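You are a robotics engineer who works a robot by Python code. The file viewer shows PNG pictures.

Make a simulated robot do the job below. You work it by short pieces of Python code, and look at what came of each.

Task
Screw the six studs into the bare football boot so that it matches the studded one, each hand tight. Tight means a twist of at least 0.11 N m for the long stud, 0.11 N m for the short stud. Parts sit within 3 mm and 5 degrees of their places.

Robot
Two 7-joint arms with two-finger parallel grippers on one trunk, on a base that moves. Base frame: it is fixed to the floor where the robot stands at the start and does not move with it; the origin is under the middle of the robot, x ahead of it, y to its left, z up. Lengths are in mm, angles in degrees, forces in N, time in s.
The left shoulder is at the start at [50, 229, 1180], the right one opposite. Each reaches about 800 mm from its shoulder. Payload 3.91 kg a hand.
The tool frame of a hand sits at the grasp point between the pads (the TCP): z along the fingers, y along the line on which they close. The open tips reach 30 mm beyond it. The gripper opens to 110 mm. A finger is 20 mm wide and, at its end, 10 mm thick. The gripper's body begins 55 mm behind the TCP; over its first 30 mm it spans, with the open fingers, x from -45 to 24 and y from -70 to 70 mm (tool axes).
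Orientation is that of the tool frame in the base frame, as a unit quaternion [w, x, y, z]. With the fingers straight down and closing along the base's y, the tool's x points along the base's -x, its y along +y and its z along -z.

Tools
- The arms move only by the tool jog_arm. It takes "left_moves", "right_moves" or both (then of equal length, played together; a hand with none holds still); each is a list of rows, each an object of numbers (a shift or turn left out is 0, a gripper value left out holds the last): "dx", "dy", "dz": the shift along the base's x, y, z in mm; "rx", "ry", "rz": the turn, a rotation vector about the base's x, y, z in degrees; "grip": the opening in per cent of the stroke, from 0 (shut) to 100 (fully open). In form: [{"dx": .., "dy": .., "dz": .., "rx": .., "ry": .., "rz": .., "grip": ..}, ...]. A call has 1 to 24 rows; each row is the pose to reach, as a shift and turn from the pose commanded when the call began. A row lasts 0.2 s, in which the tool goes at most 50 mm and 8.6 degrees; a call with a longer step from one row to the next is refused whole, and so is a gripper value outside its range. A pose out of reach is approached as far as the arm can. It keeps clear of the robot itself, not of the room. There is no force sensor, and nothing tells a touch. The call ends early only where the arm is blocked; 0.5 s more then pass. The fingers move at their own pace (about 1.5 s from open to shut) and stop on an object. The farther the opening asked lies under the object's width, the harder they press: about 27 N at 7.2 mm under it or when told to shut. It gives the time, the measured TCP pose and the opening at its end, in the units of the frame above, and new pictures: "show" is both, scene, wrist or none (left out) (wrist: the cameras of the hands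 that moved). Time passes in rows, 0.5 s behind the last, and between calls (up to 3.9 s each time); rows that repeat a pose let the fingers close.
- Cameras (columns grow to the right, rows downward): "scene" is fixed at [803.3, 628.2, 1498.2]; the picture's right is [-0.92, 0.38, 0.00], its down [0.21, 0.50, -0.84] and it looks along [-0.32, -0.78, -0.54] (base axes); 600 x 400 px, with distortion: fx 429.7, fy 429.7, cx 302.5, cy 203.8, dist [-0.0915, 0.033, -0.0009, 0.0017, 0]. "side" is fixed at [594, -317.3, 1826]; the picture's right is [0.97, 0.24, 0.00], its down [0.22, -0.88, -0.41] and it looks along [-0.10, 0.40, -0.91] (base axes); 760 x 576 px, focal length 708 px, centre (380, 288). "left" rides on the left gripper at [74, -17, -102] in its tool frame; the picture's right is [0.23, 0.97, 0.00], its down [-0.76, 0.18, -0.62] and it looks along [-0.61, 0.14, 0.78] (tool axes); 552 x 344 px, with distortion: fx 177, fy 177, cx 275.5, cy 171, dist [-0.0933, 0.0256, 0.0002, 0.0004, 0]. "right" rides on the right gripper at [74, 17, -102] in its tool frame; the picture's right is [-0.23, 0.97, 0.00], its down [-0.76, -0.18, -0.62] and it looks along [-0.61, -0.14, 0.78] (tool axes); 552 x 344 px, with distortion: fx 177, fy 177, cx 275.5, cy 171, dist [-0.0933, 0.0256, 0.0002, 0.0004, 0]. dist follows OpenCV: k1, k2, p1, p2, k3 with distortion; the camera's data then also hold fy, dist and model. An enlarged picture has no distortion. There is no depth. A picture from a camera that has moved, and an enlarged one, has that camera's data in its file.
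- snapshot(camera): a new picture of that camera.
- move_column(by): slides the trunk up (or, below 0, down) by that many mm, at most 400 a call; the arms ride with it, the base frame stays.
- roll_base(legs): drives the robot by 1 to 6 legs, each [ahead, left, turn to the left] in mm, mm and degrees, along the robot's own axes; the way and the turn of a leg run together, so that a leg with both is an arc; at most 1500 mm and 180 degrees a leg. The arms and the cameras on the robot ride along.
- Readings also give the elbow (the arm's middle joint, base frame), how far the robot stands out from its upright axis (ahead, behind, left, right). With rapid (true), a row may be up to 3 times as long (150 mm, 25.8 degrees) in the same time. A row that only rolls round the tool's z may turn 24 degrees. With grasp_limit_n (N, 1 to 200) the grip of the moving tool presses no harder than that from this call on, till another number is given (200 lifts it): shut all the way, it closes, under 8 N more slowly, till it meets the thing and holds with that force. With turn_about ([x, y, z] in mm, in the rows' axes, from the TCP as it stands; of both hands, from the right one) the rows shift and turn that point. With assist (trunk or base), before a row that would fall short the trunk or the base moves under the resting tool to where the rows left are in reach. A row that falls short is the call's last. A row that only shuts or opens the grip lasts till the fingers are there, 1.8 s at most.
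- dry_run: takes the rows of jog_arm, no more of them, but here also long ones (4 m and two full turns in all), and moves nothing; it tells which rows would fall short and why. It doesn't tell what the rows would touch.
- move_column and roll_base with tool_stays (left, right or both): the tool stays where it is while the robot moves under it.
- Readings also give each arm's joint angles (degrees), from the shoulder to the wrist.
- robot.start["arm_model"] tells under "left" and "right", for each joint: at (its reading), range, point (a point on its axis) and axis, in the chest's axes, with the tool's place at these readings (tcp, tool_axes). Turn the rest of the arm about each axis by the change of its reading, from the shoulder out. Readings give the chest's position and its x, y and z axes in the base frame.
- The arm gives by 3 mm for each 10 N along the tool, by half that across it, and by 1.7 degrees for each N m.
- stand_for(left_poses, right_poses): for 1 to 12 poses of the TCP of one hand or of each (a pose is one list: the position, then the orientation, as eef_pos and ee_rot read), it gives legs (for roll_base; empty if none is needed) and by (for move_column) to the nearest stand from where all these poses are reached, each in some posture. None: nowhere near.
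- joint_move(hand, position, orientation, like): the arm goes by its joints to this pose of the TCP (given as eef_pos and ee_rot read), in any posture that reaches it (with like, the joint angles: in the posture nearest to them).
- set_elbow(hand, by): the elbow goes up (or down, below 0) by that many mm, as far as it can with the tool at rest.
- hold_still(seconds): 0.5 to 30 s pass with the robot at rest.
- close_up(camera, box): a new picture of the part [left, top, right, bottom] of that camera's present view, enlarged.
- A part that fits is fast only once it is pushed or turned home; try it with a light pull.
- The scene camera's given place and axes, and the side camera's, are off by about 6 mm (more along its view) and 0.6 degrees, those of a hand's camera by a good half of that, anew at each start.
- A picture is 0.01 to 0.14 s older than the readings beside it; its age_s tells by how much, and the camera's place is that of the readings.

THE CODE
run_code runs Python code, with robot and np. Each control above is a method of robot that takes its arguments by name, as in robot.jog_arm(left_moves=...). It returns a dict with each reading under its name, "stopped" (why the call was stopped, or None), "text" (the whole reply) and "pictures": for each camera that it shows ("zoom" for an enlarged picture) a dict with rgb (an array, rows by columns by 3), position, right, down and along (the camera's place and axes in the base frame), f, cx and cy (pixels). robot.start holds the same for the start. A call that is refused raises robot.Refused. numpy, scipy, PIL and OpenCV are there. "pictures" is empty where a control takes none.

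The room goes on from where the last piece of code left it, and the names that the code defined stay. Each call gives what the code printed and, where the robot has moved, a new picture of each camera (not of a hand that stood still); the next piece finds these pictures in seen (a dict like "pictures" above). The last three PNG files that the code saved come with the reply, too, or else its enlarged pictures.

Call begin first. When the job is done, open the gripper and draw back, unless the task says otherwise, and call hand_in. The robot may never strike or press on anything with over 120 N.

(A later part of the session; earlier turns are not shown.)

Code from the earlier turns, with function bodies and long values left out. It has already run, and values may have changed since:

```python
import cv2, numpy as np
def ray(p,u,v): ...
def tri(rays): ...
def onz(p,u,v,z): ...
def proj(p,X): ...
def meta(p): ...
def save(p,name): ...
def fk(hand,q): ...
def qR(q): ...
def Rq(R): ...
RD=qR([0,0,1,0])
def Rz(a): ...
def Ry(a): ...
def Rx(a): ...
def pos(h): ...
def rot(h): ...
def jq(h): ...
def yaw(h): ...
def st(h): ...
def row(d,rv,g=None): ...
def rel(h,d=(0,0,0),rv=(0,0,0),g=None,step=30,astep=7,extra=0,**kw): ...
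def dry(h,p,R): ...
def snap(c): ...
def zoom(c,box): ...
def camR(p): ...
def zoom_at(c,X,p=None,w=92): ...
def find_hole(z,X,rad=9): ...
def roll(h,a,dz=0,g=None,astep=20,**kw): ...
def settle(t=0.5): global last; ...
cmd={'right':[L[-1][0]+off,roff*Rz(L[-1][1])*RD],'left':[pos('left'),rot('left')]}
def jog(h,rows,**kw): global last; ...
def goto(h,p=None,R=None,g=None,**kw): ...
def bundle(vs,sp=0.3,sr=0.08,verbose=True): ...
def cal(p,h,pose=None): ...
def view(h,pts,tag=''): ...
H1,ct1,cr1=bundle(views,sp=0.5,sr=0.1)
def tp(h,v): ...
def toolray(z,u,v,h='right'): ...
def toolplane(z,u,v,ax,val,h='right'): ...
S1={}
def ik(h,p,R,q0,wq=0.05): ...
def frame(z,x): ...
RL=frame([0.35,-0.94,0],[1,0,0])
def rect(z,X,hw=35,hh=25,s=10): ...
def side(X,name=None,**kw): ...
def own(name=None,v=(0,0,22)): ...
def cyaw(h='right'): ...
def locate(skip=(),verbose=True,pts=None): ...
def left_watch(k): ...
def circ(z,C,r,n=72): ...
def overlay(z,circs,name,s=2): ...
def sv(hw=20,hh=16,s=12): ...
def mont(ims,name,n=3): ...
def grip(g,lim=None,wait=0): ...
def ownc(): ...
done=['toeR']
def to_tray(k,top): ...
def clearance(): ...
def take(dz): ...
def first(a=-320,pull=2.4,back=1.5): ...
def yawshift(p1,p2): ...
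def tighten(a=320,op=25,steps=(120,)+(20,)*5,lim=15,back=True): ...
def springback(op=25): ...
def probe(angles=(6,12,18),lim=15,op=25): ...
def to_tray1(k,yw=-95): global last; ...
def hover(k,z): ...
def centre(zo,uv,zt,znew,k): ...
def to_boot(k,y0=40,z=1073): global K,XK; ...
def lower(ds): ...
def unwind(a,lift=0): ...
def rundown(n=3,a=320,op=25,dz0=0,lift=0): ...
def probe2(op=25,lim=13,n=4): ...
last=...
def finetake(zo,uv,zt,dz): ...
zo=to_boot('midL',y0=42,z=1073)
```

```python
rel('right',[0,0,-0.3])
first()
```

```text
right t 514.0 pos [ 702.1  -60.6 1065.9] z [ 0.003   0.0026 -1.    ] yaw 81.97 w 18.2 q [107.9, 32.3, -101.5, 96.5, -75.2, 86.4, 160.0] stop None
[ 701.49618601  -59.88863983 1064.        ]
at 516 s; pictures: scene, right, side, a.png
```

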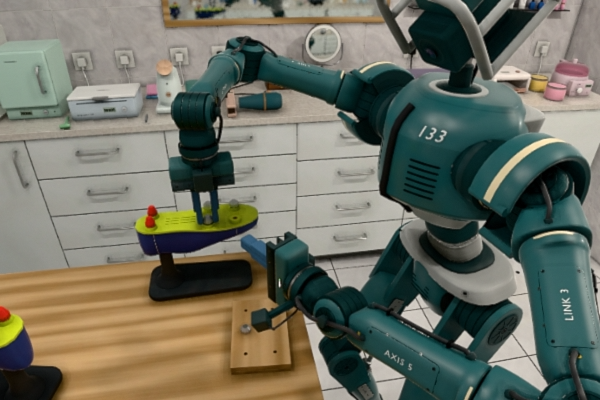

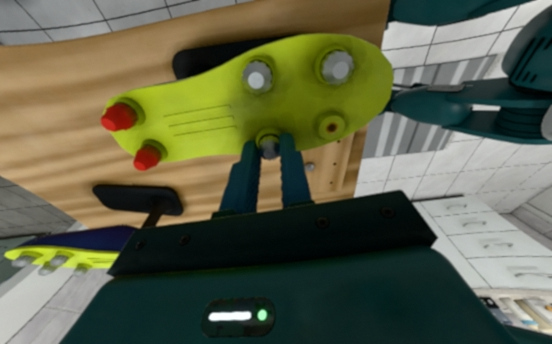

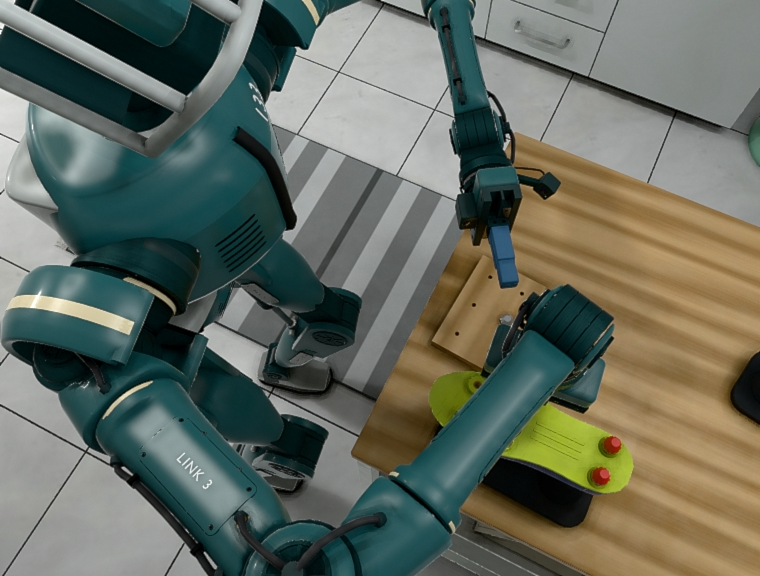

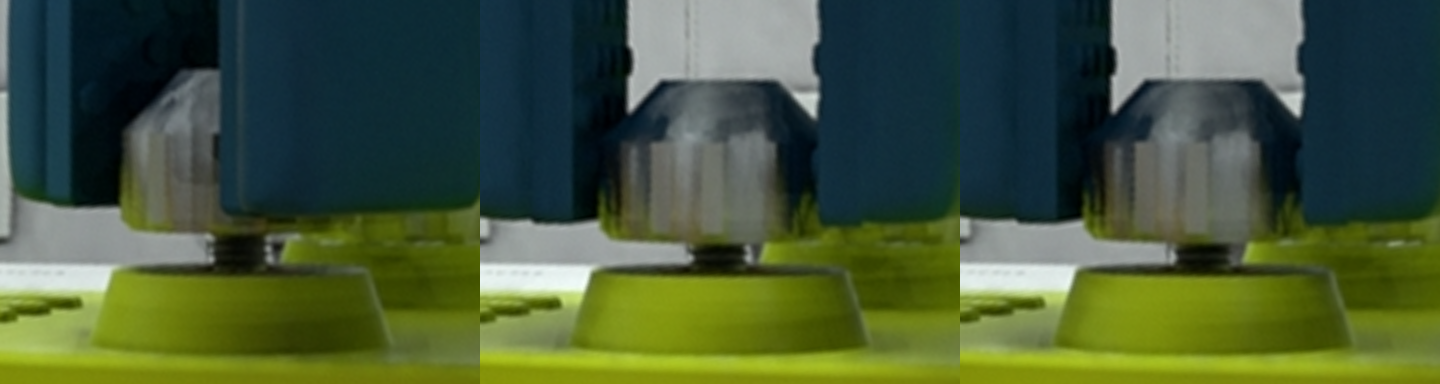

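```python
rundown(op=25,dz0=0.5)
```

```text
18.6 18.6 [108.0, 32.2, -101.7, 96.6, -75.2, 86.3, 159.9] [ 702.1  -60.5 1065.5]
18.0 18.0 [107.0, 32.4, -100.6, 96.6, -76.0, 86.9, 160.4] [ 701.9  -59.9 1065.7]
18.3 18.0 [106.7, 32.3, -100.3, 96.6, -76.3, 87.4, 160.4] [ 700.9  -61.1 1063.7]
[ 701.49618601  -59.88863983 1062.37      ]
at 547 s; pictures: scene, right, side, a.png, b.png
```

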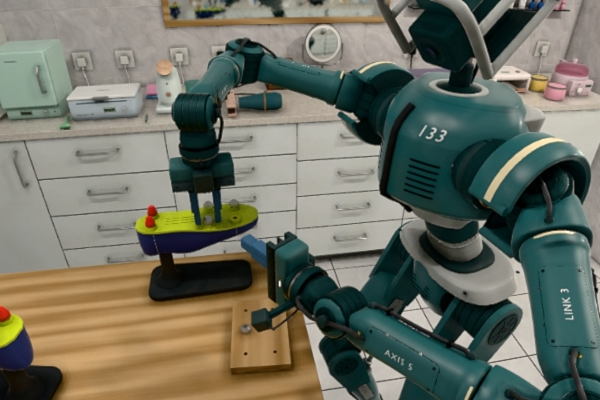

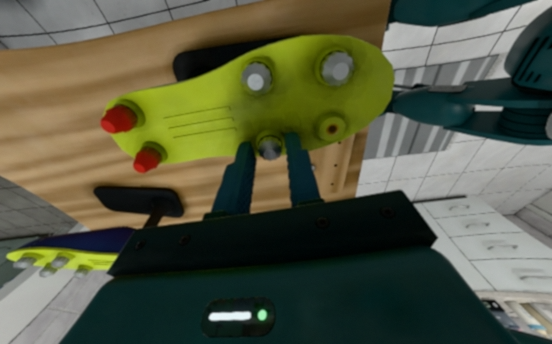

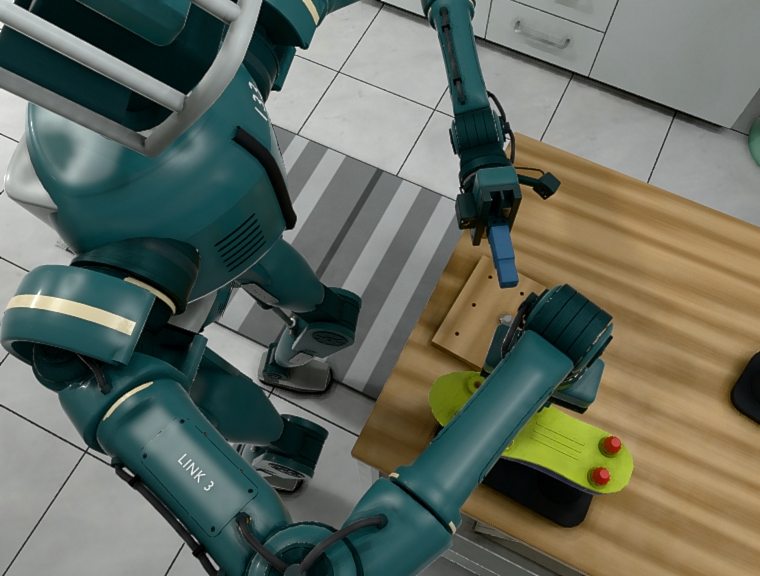

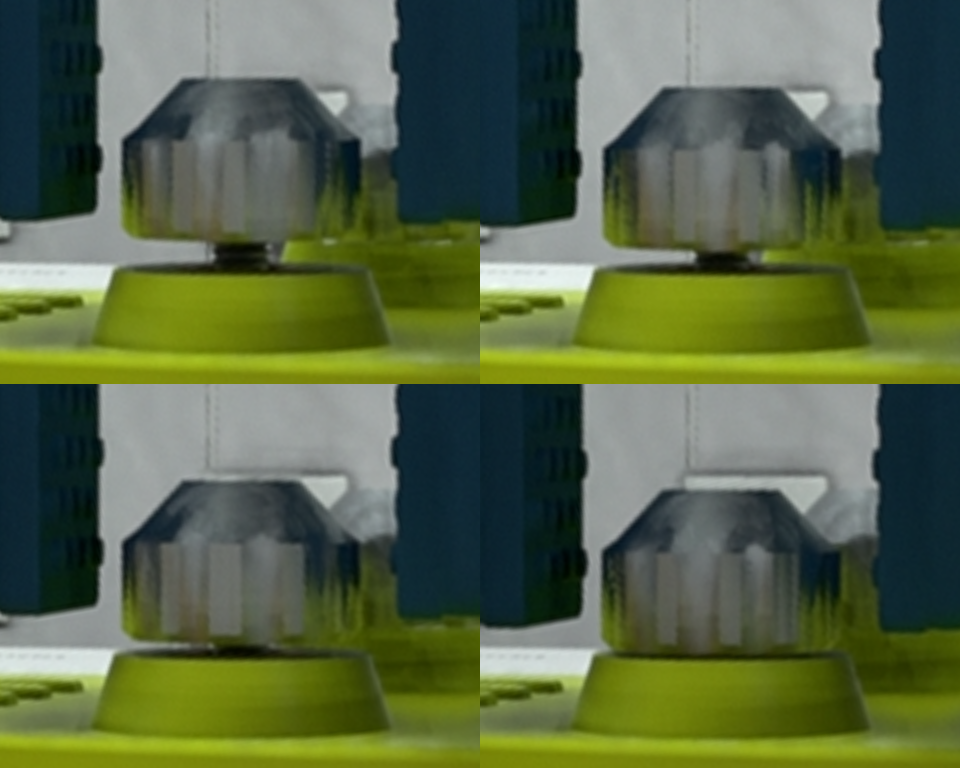

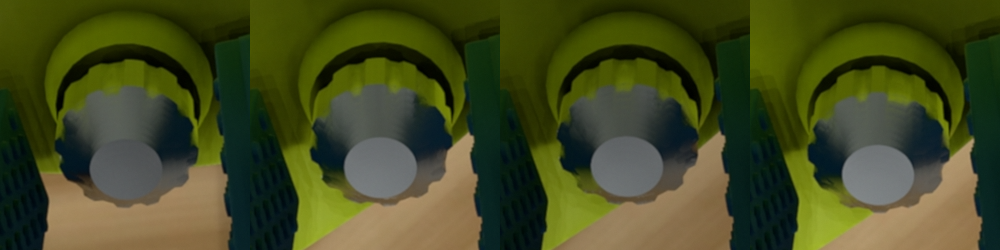

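```python
tighten(op=25,steps=(120,)+(20,)*6,lim=13)
probe2(op=25)
```

```text
widths [18.4, 18.4, 18.4, 18.1, 18.7, 18.4, 18.5, 18.8]
j7 spring 0.1 image [-0.01 -0.02 -0.1 ] 118 -> 0.06 Nm
probe: j7 spring 0.5 image [-0.06  0.01 -0.68] 81 -> 0.40 Nm
at 564 s; pictures: scene, right, side, b.png, a.png
```

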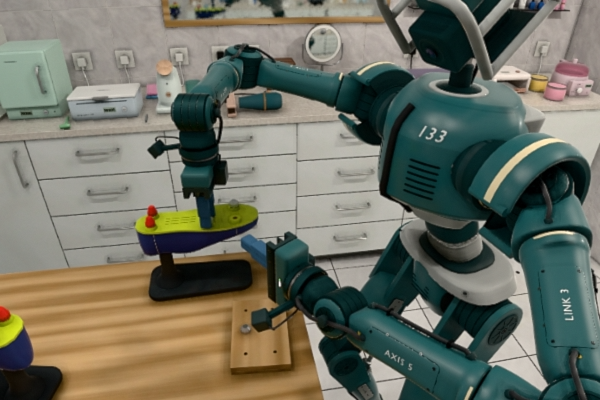

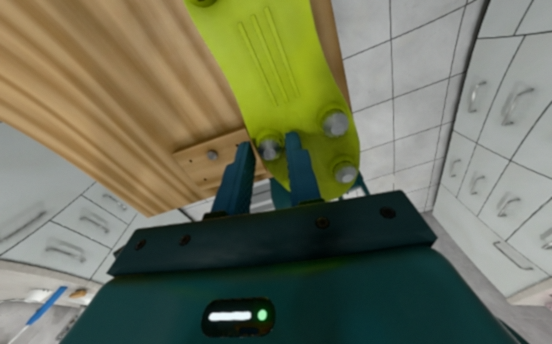

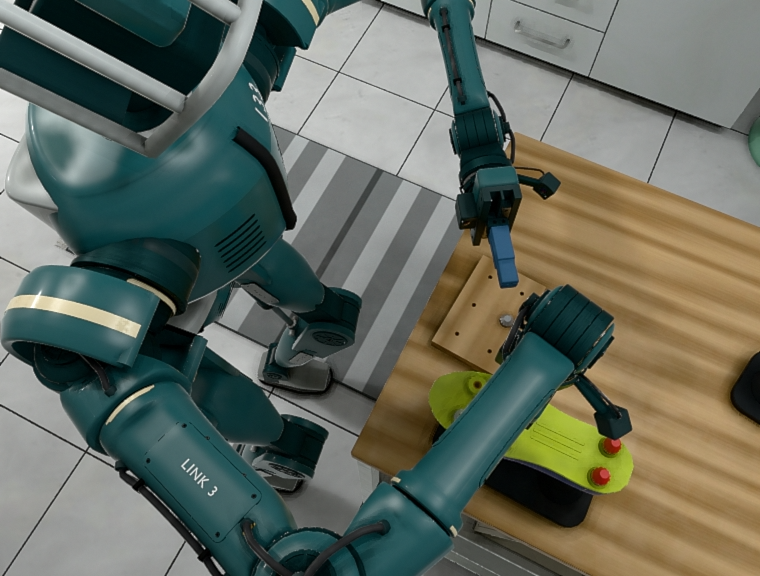

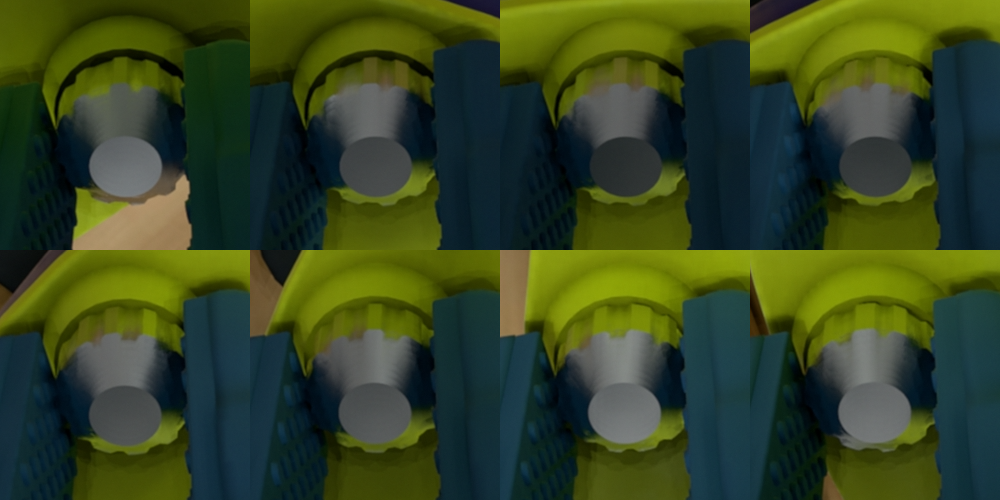

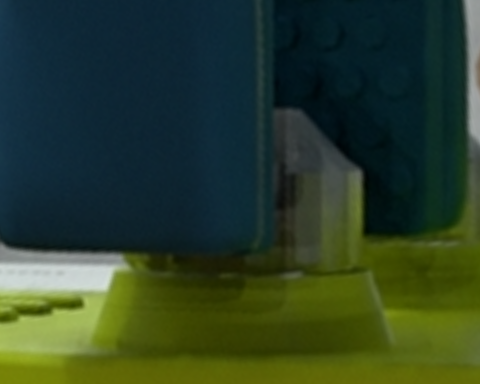

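```python
done.append('midL')
S1['g2']=np.array([682.2,94.5,897.])
to_tray1('g2',-100)
if last['right_elbow'][2]<1245: last=robot.set_elbow(hand='right',by=float(1250-last['right_elbow'][2]))
zo=hover('g2',935)
```

```text
right t 573.9 pos [ 681.9   93.3 1010.2] z [-0.0026  0.0031 -1.    ] yaw -100.07 w 33.3 q [93.4, 8.6, -92.8, 85.3, -86.4, 87.9, -3.6] stop None
([187, 150], [594.2, -195.6, 1211.0]) [235.2, 62.5, 1192.9]
right t 577.0 pos [683.2  95.  936.3] z [-0.0026  0.0031 -1.    ] yaw -100.07 w 33.3 q [93.9, 6.2, -106.9, 83.9, -84.1, 74.0, -4.0] stop None
([178, 110], [594.9, -183.7, 1208.1])
at 577 s; pictures: scene, right, left, side, a.png, b.png
```

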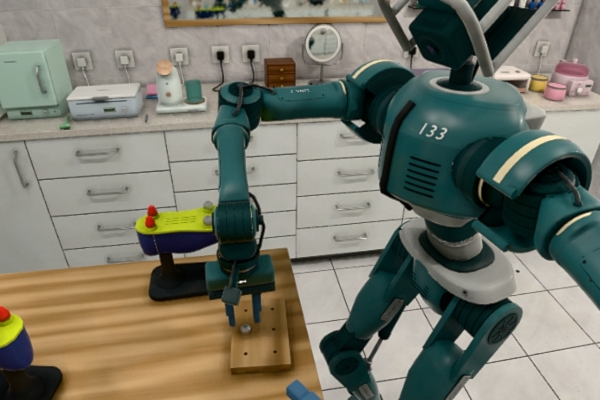

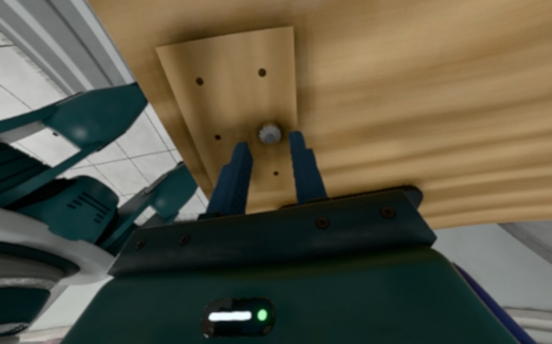

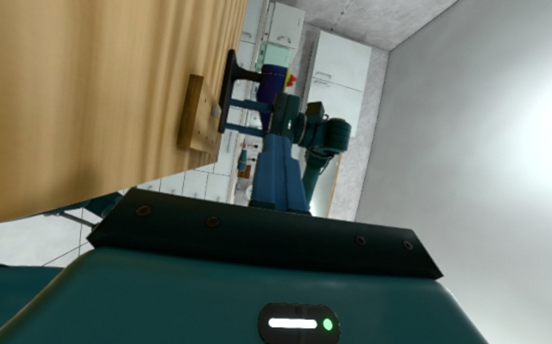

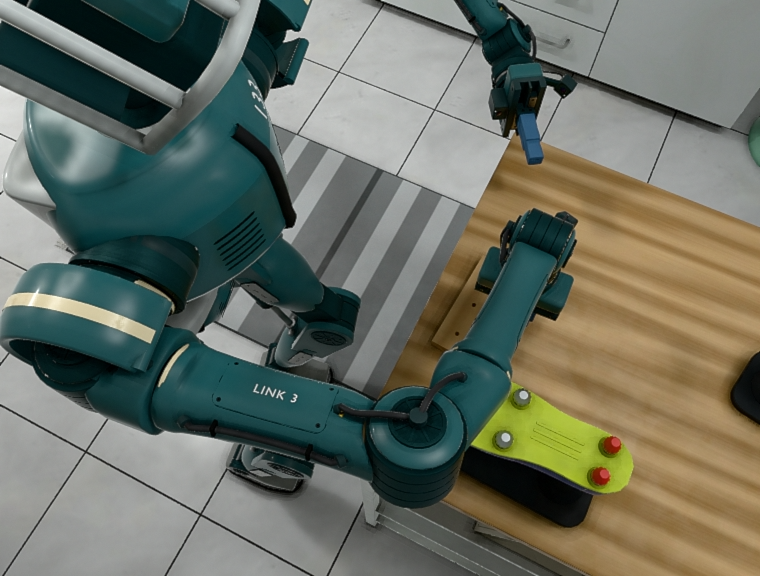

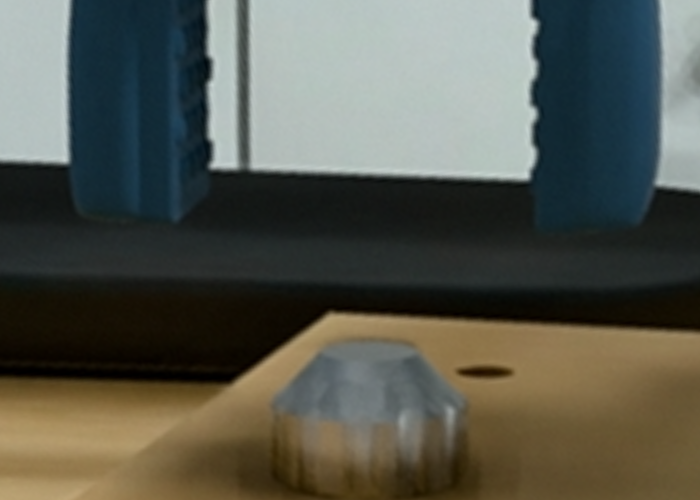

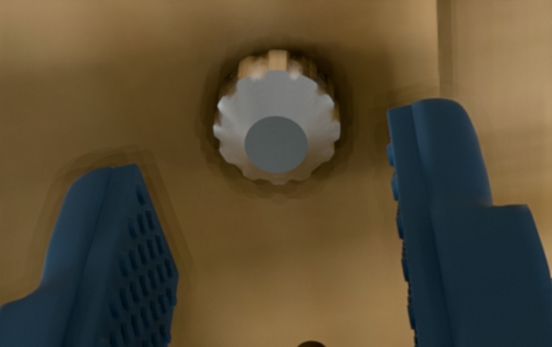

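```python
zo=centre(zo,(276,144.5),40.5,910.6,'g2');print(proj(zo,tp('right',[-0.5,0,15.5])))
```

```text
offset [-0.42 -0.73 40.5 ]
right t 578.9 pos [680.8  95.7 911.5] z [-0.0026  0.0031 -1.    ] yaw -100.07 w 33.3 q [91.4, 5.5, -108.4, 82.7, -86.0, 71.9, -3.9] stop None
([164, 91], [592.9, -176.9, 1191.8])
[278.09624    204.43189446]
at 579 s; pictures: scene, right, side, a.png, b.png
```

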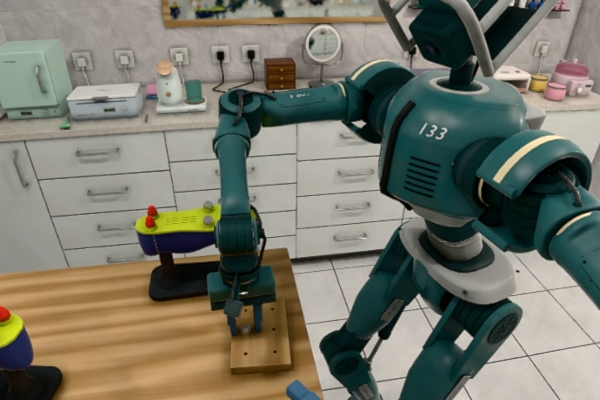

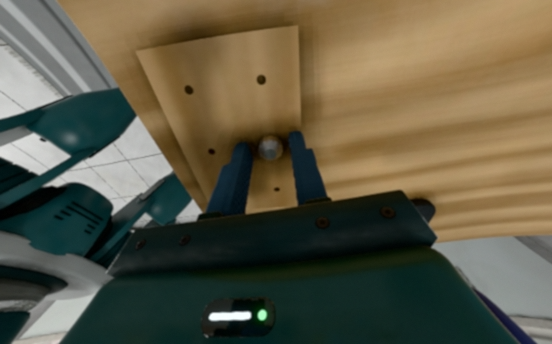

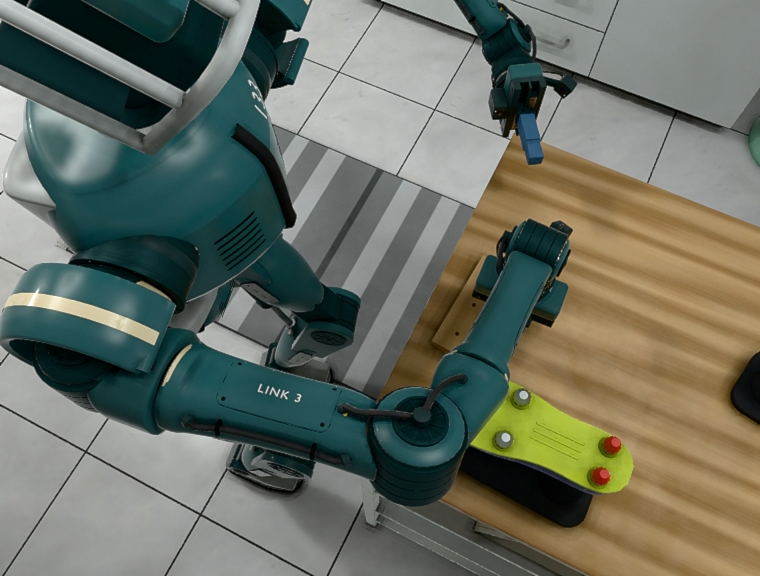

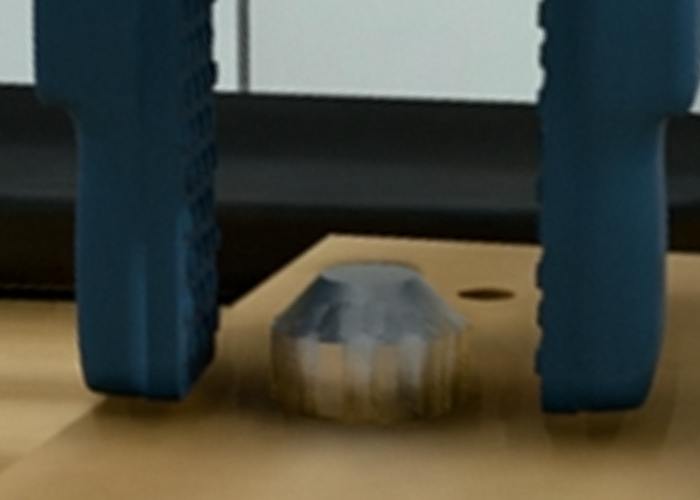

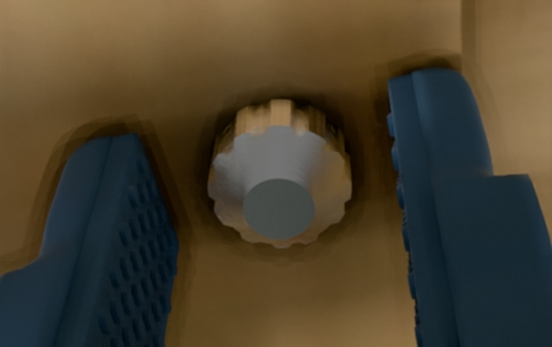

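```python
a=take(0);save(a,'c.png')
zo=to_boot('toeL',y0=48,z=1073)
```

```text
width 18.4
right t 594.4 pos [ 648.5  -57.1 1073.5] z [ 0.0026 -0.001  -1.    ] yaw 47.90 w 18.4 q [97.8, 36.5, -86.2, 108.9, -81.5, 96.0, -155.0] stop None
left t 594.4 pos [ 597.8   93.7 1066.1] z [ 0.3493 -0.937   0.0058] yaw -159.58 w 0.0 q [42.1, 59.0, -67.5, 133.4, 66.9, -0.9, -97.1] stop None
no holes seen
at 594 s; pictures: scene, right, left, side, c.png, a.png, b.png
```

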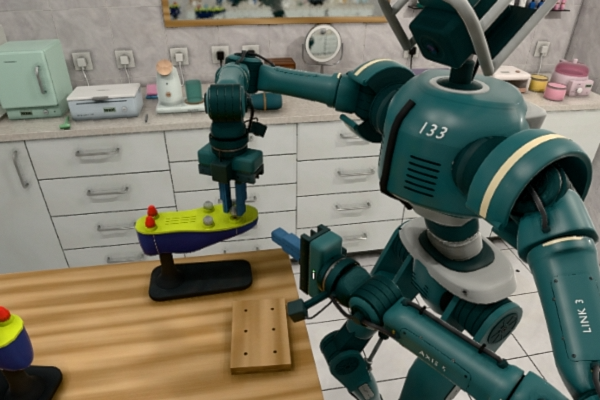

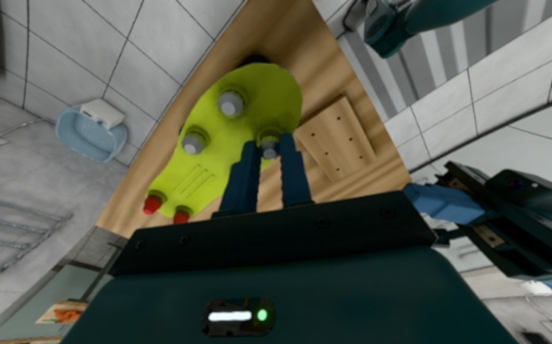

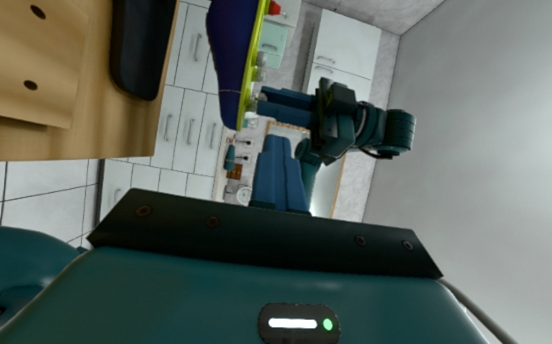

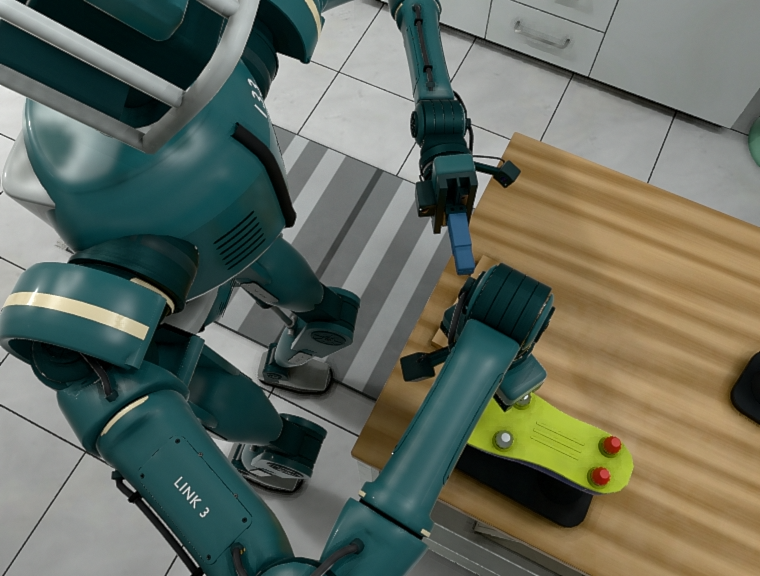

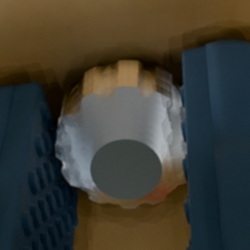

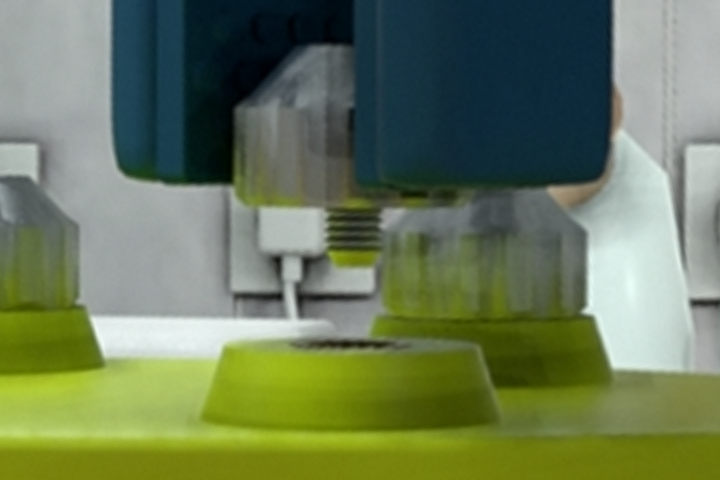

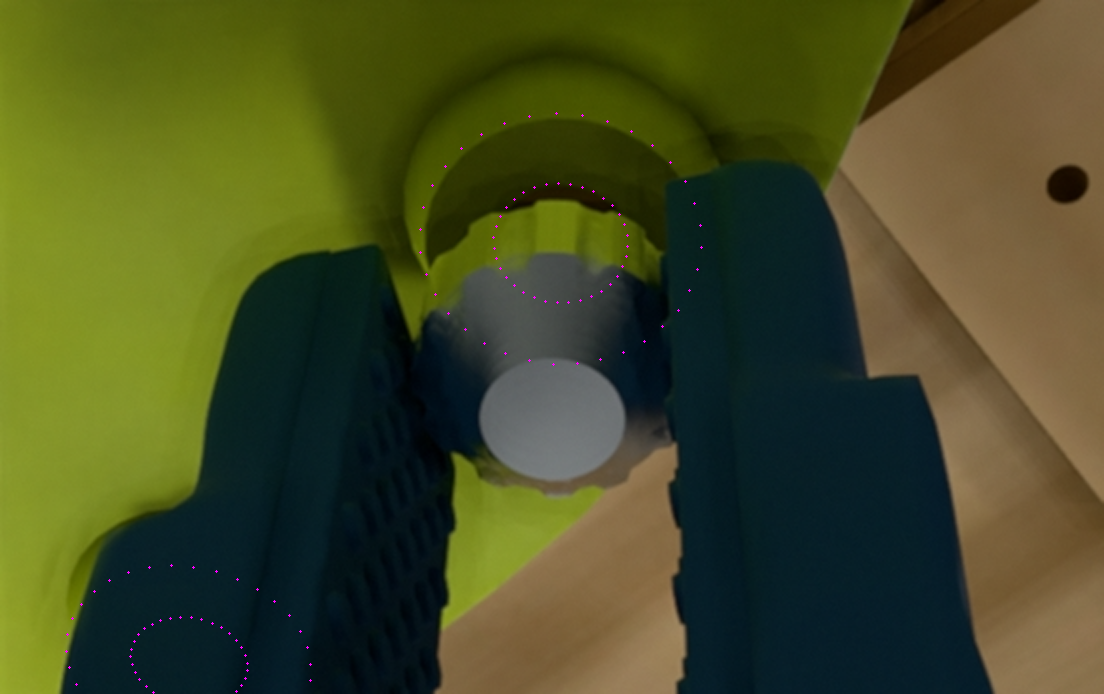

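```python
lower(([0.3,0.3,-4.5],[0,0,-2.3],[0,0,-1.3],[0,0,-0.9]))
```

```text
right t 597.5 pos [ 650.3  -56.4 1066.7] z [-8.0e-04  1.8e-03 -1.0e+00] yaw 48.01 w 18.2 q [96.8, 36.3, -86.6, 108.7, -82.2, 95.3, -155.3] stop None
[ 649.96754521  -56.32420782 1064.        ]
at 598 s; pictures: scene, right, side, a.png, b.png
```

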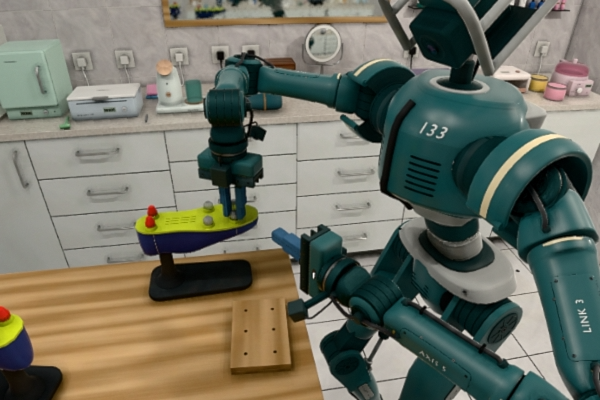

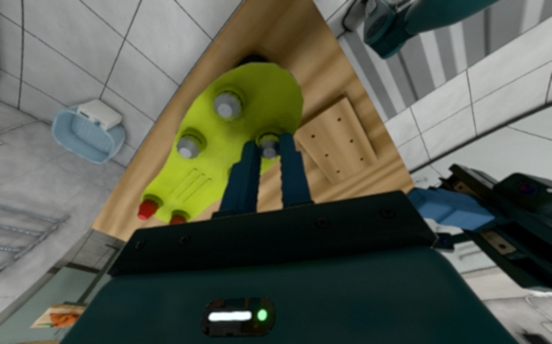

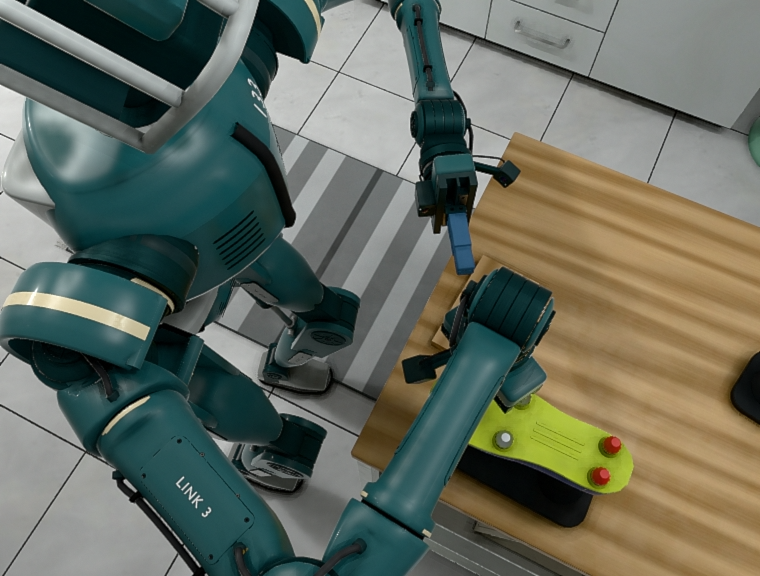

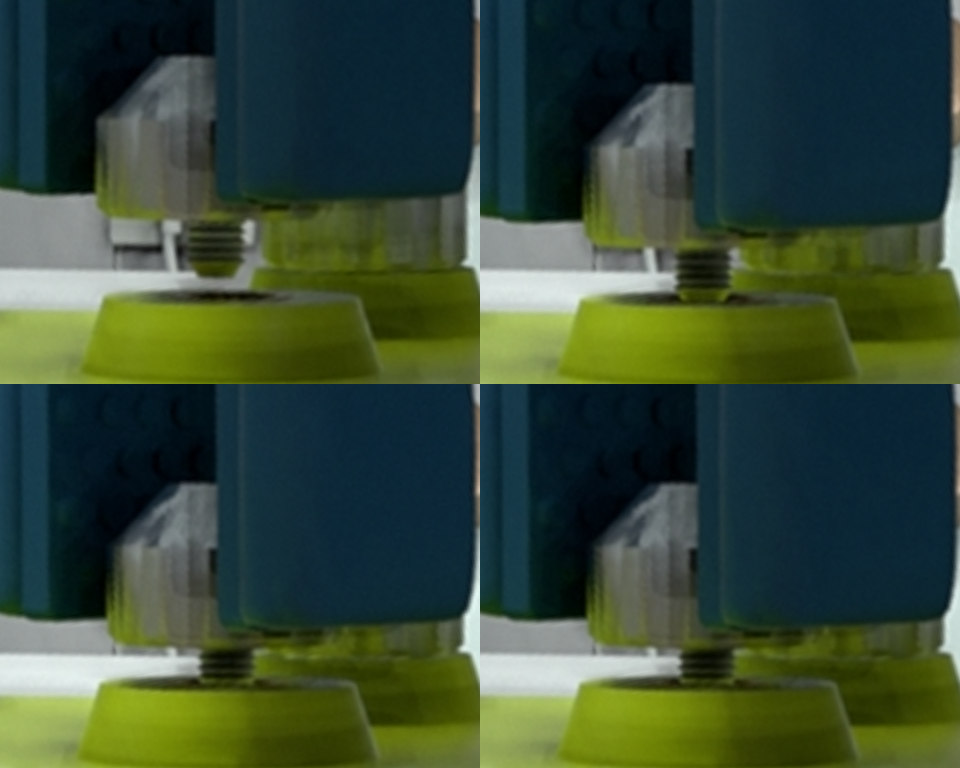

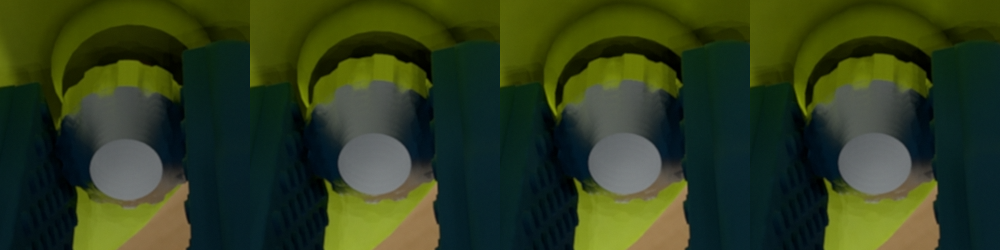

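```python
lower(([-0.9,-0.6,0],[0,0,-0.2]))
```

```text
right t 598.4 pos [ 650.2  -56.4 1066.7] z [ 1.8e-03  8.0e-04 -1.0e+00] yaw 47.90 w 18.2 q [96.8, 36.6, -86.5, 109.1, -82.4, 95.1, -155.2] stop None
[ 649.06754521  -56.92420782 1063.8       ]
at 598 s; pictures: scene, side, a.png, b.png
```

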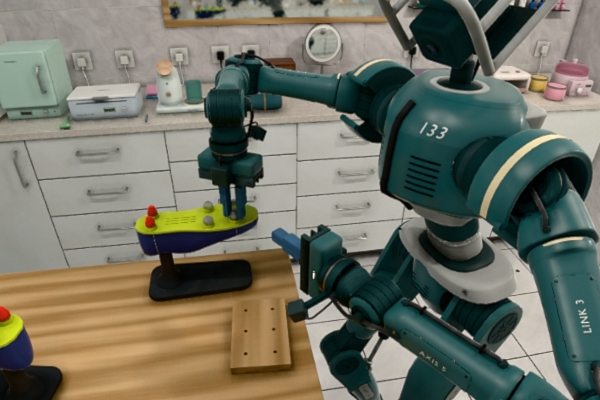

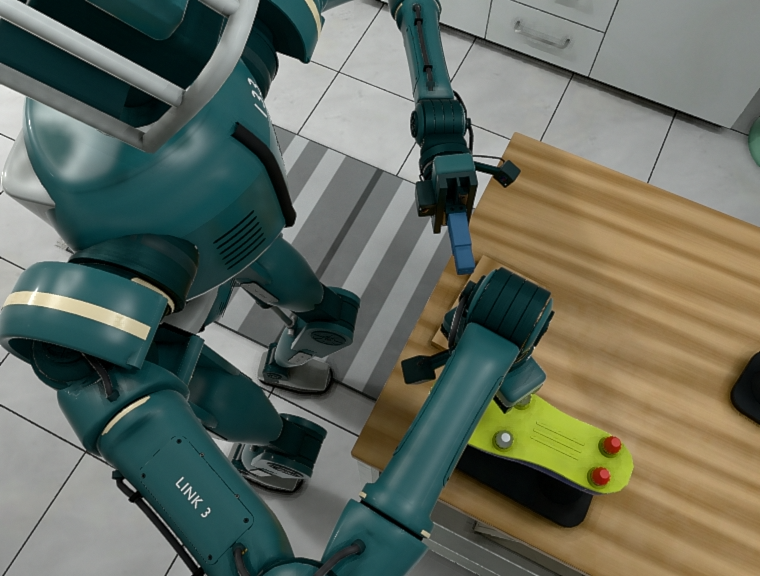

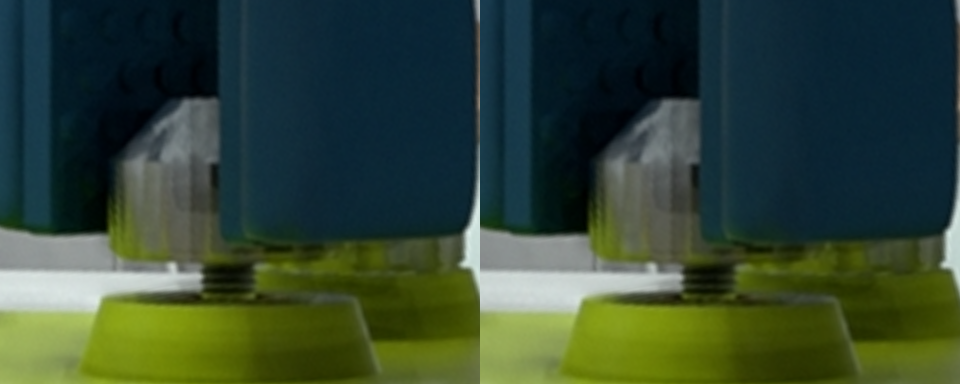

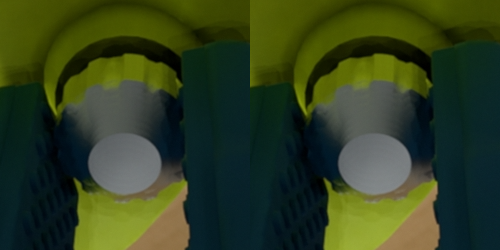

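```python
first(a=-318,pull=2.6,back=1.6);save(ownc(),'b.png')
```

```text
right t 603.4 pos [ 648.3  -55.2 1065. ] z [ 0.      0.0057 -1.    ] yaw 90.00 w 18.2 q [113.7, 35.1, -106.6, 109.2, -72.5, 81.2, 159.7] stop None
[ 649.06754521  -56.92420782 1064.1       ]
at 605 s; pictures: scene, right, side, a.png, b.png
```

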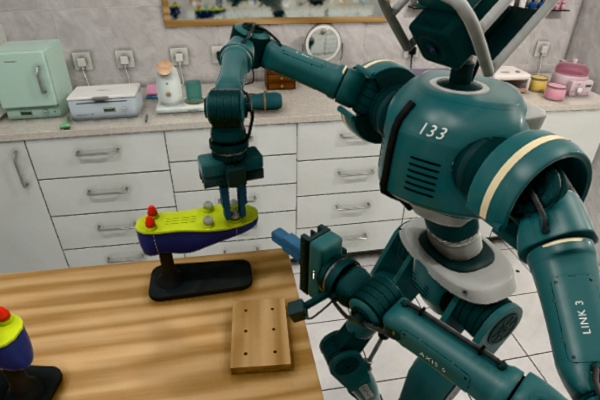

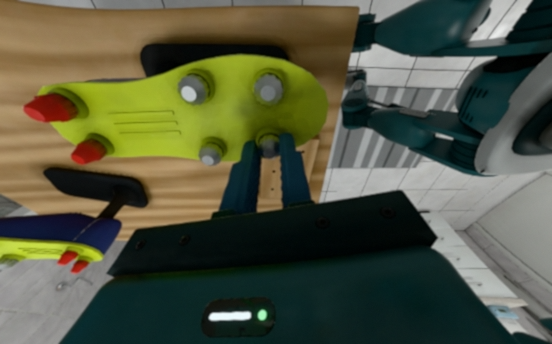

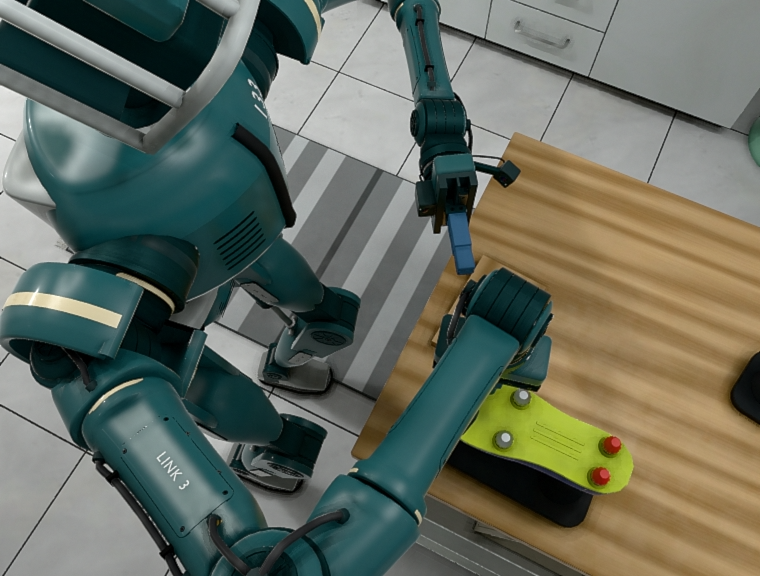

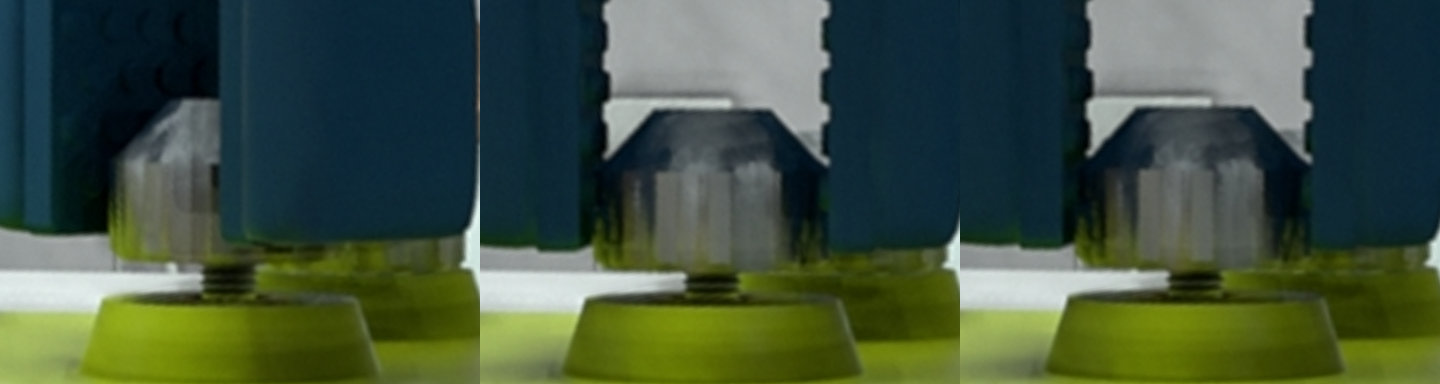

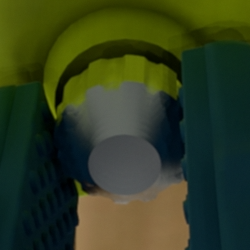

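```python
rel('right',[0.4,0,0])
rundown(a=318,op=25,dz0=0.3)
```

```text
18.4 18.4 [113.4, 35.0, -106.3, 108.8, -72.5, 81.7, 159.6] [ 650.4  -57.1 1065.1]
18.6 18.0 [112.6, 35.4, -105.8, 109.3, -73.4, 81.8, 160.1] [ 649.4  -57.  1061.7]
18.6 18.6 [112.2, 35.3, -105.3, 109.2, -73.7, 82.4, 160.1] [ 647.5  -56.7 1063.8]
[ 649.46754521  -56.92420782 1062.27      ]
at 637 s; pictures: scene, right, side, a.png, b.png
```

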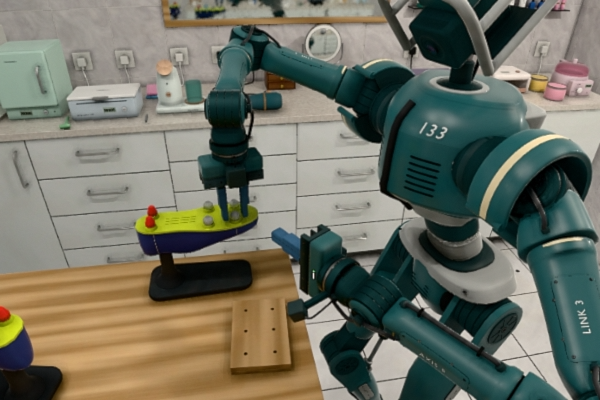

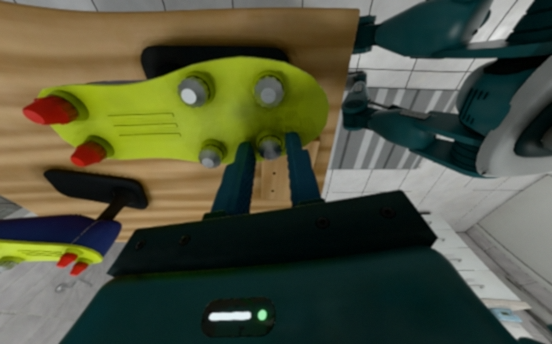

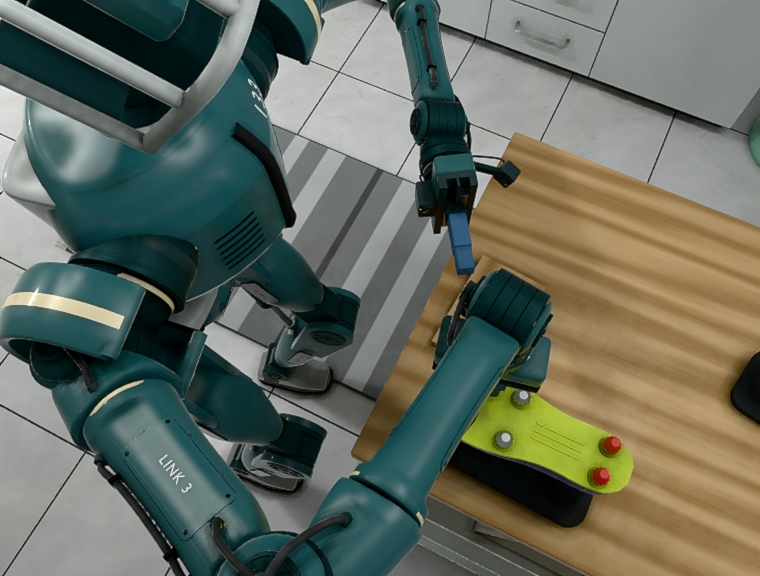

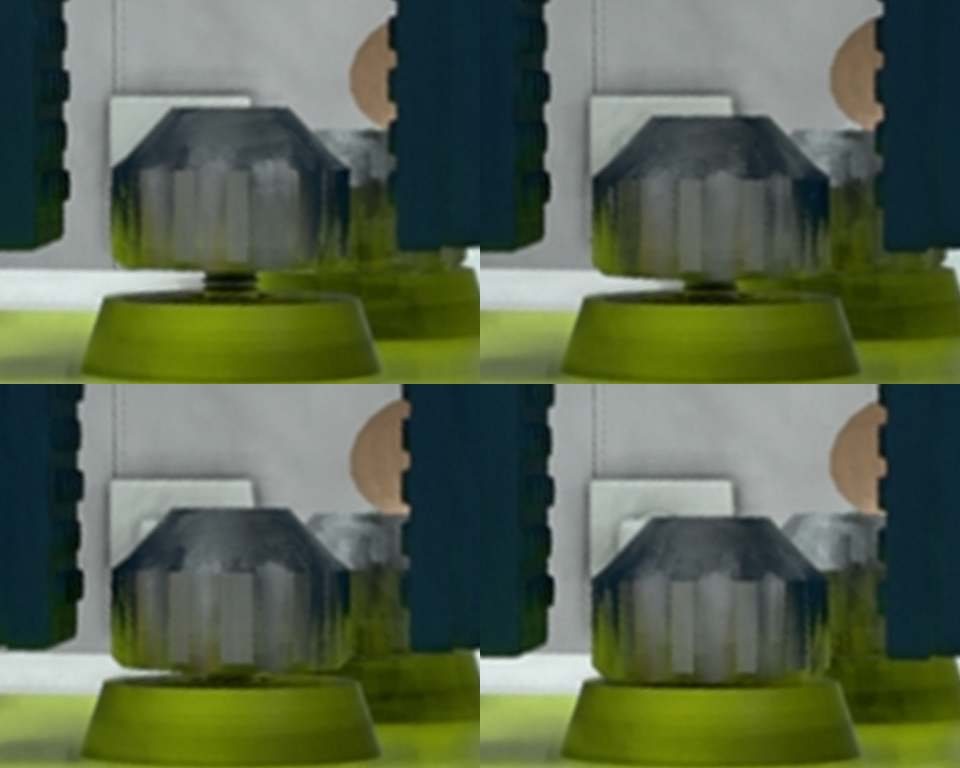

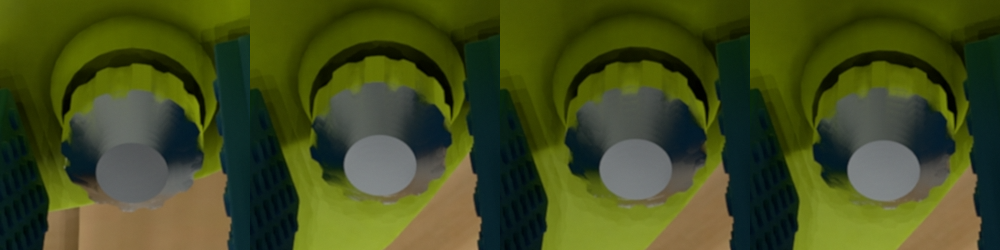

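```python
rel('right',[-0.3,0.3,0])
tighten(a=318,op=25,steps=(120,)+(20,)*6,lim=13)
probe2(op=25)
```

```text
widths [18.1, 18.3, 18.3, 18.1, 18.8, 18.1, 18.4, 18.6]
j7 spring 0.0 image [-0.07 -0.08 -0.11] 129 -> 0.06 Nm
probe: j7 spring -0.1 image [-0.06 -0.01 -0.18] 103 -> 0.11 Nm
probe: j7 spring 0.0 image [-0.1  -0.01 -0.24] 106 -> 0.14 Nm
probe: j7 spring 0.1 image [ 0.05  0.04 -0.08] 106 -> 0.05 Nm
probe: j7 spring 0.6 image [-0.04  0.05 -0.73] 77 -> 0.43 Nm
at 660 s; pictures: scene, right, side, b.png, a.png
```

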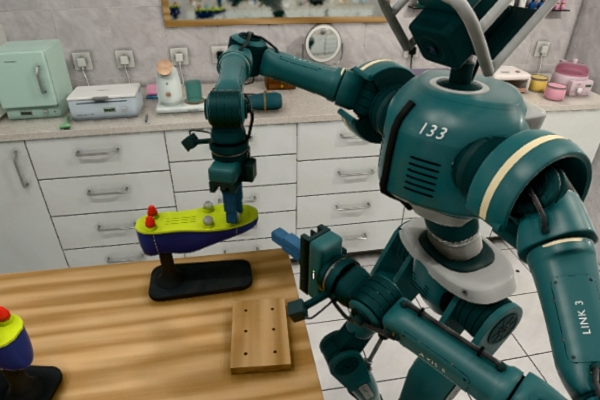

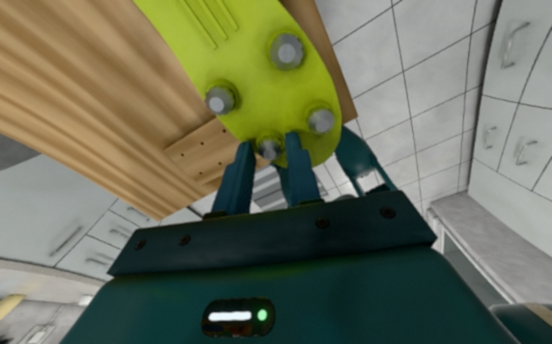

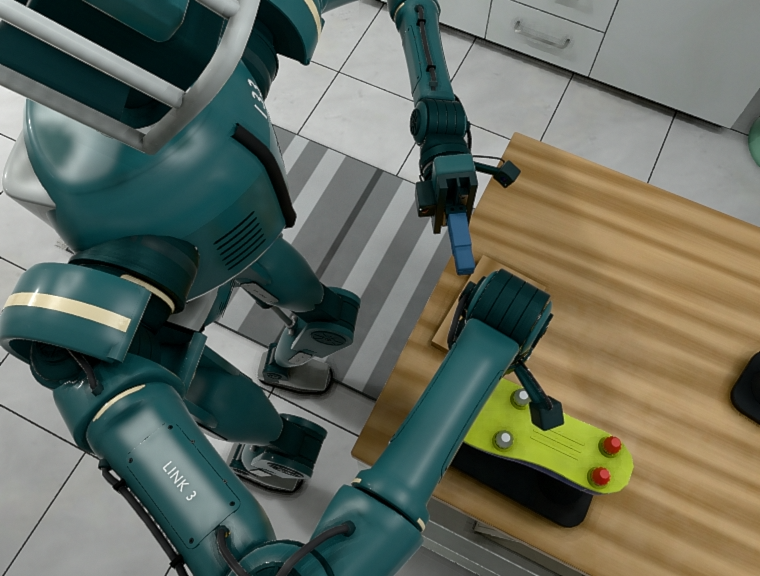

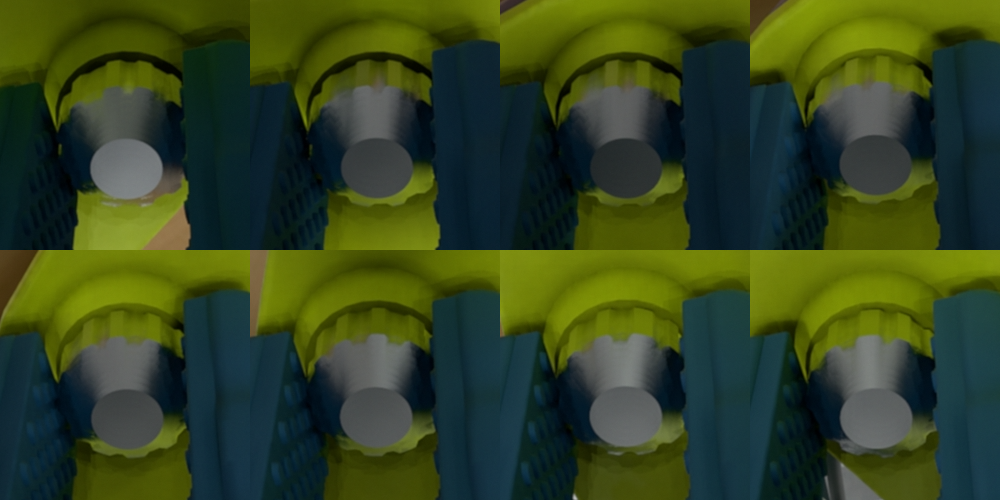

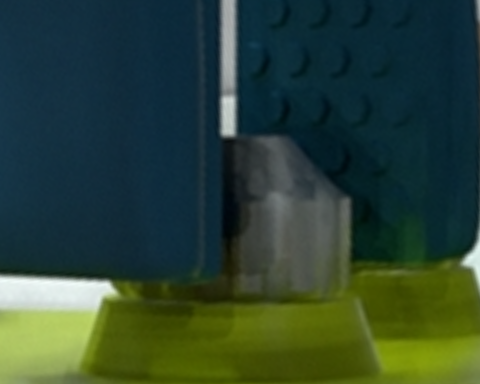

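```python
done.append('toeL')
goto('right',[*cmd['right'][0][:2],1112],step=12)
K='heelR';XK=H1[K].copy()
goto('right',[799.6,-127.8,1112],step=25)
roll('right',-268-cyaw(),g=26);goto('right',[799.6,-127.8,1112],Rz(-268)*RD)
goto('left',[640,110,1064],RL);goto('left',[730,70,1064],RL)
goto('right',[799.6,-127.8,1074],step=6);settle();st('right')
save(sv(hw=30,hh=25,s=10),'a.png');zo=own('b.png');print(proj(zo,tp('right',[-0.5,0,20.5])))
```

```text
right t 669.1 pos [ 799.7 -126.9 1075.8] z [ 0.0043 -0.0013 -1.    ] yaw 91.94 w 28.4 q [106.0, 29.2, -104.0, 70.3, -75.0, 89.0, 127.1] stop None
[278.75488571 184.34183738]
at 669 s; pictures: scene, right, left, side, a.png, b.png
```

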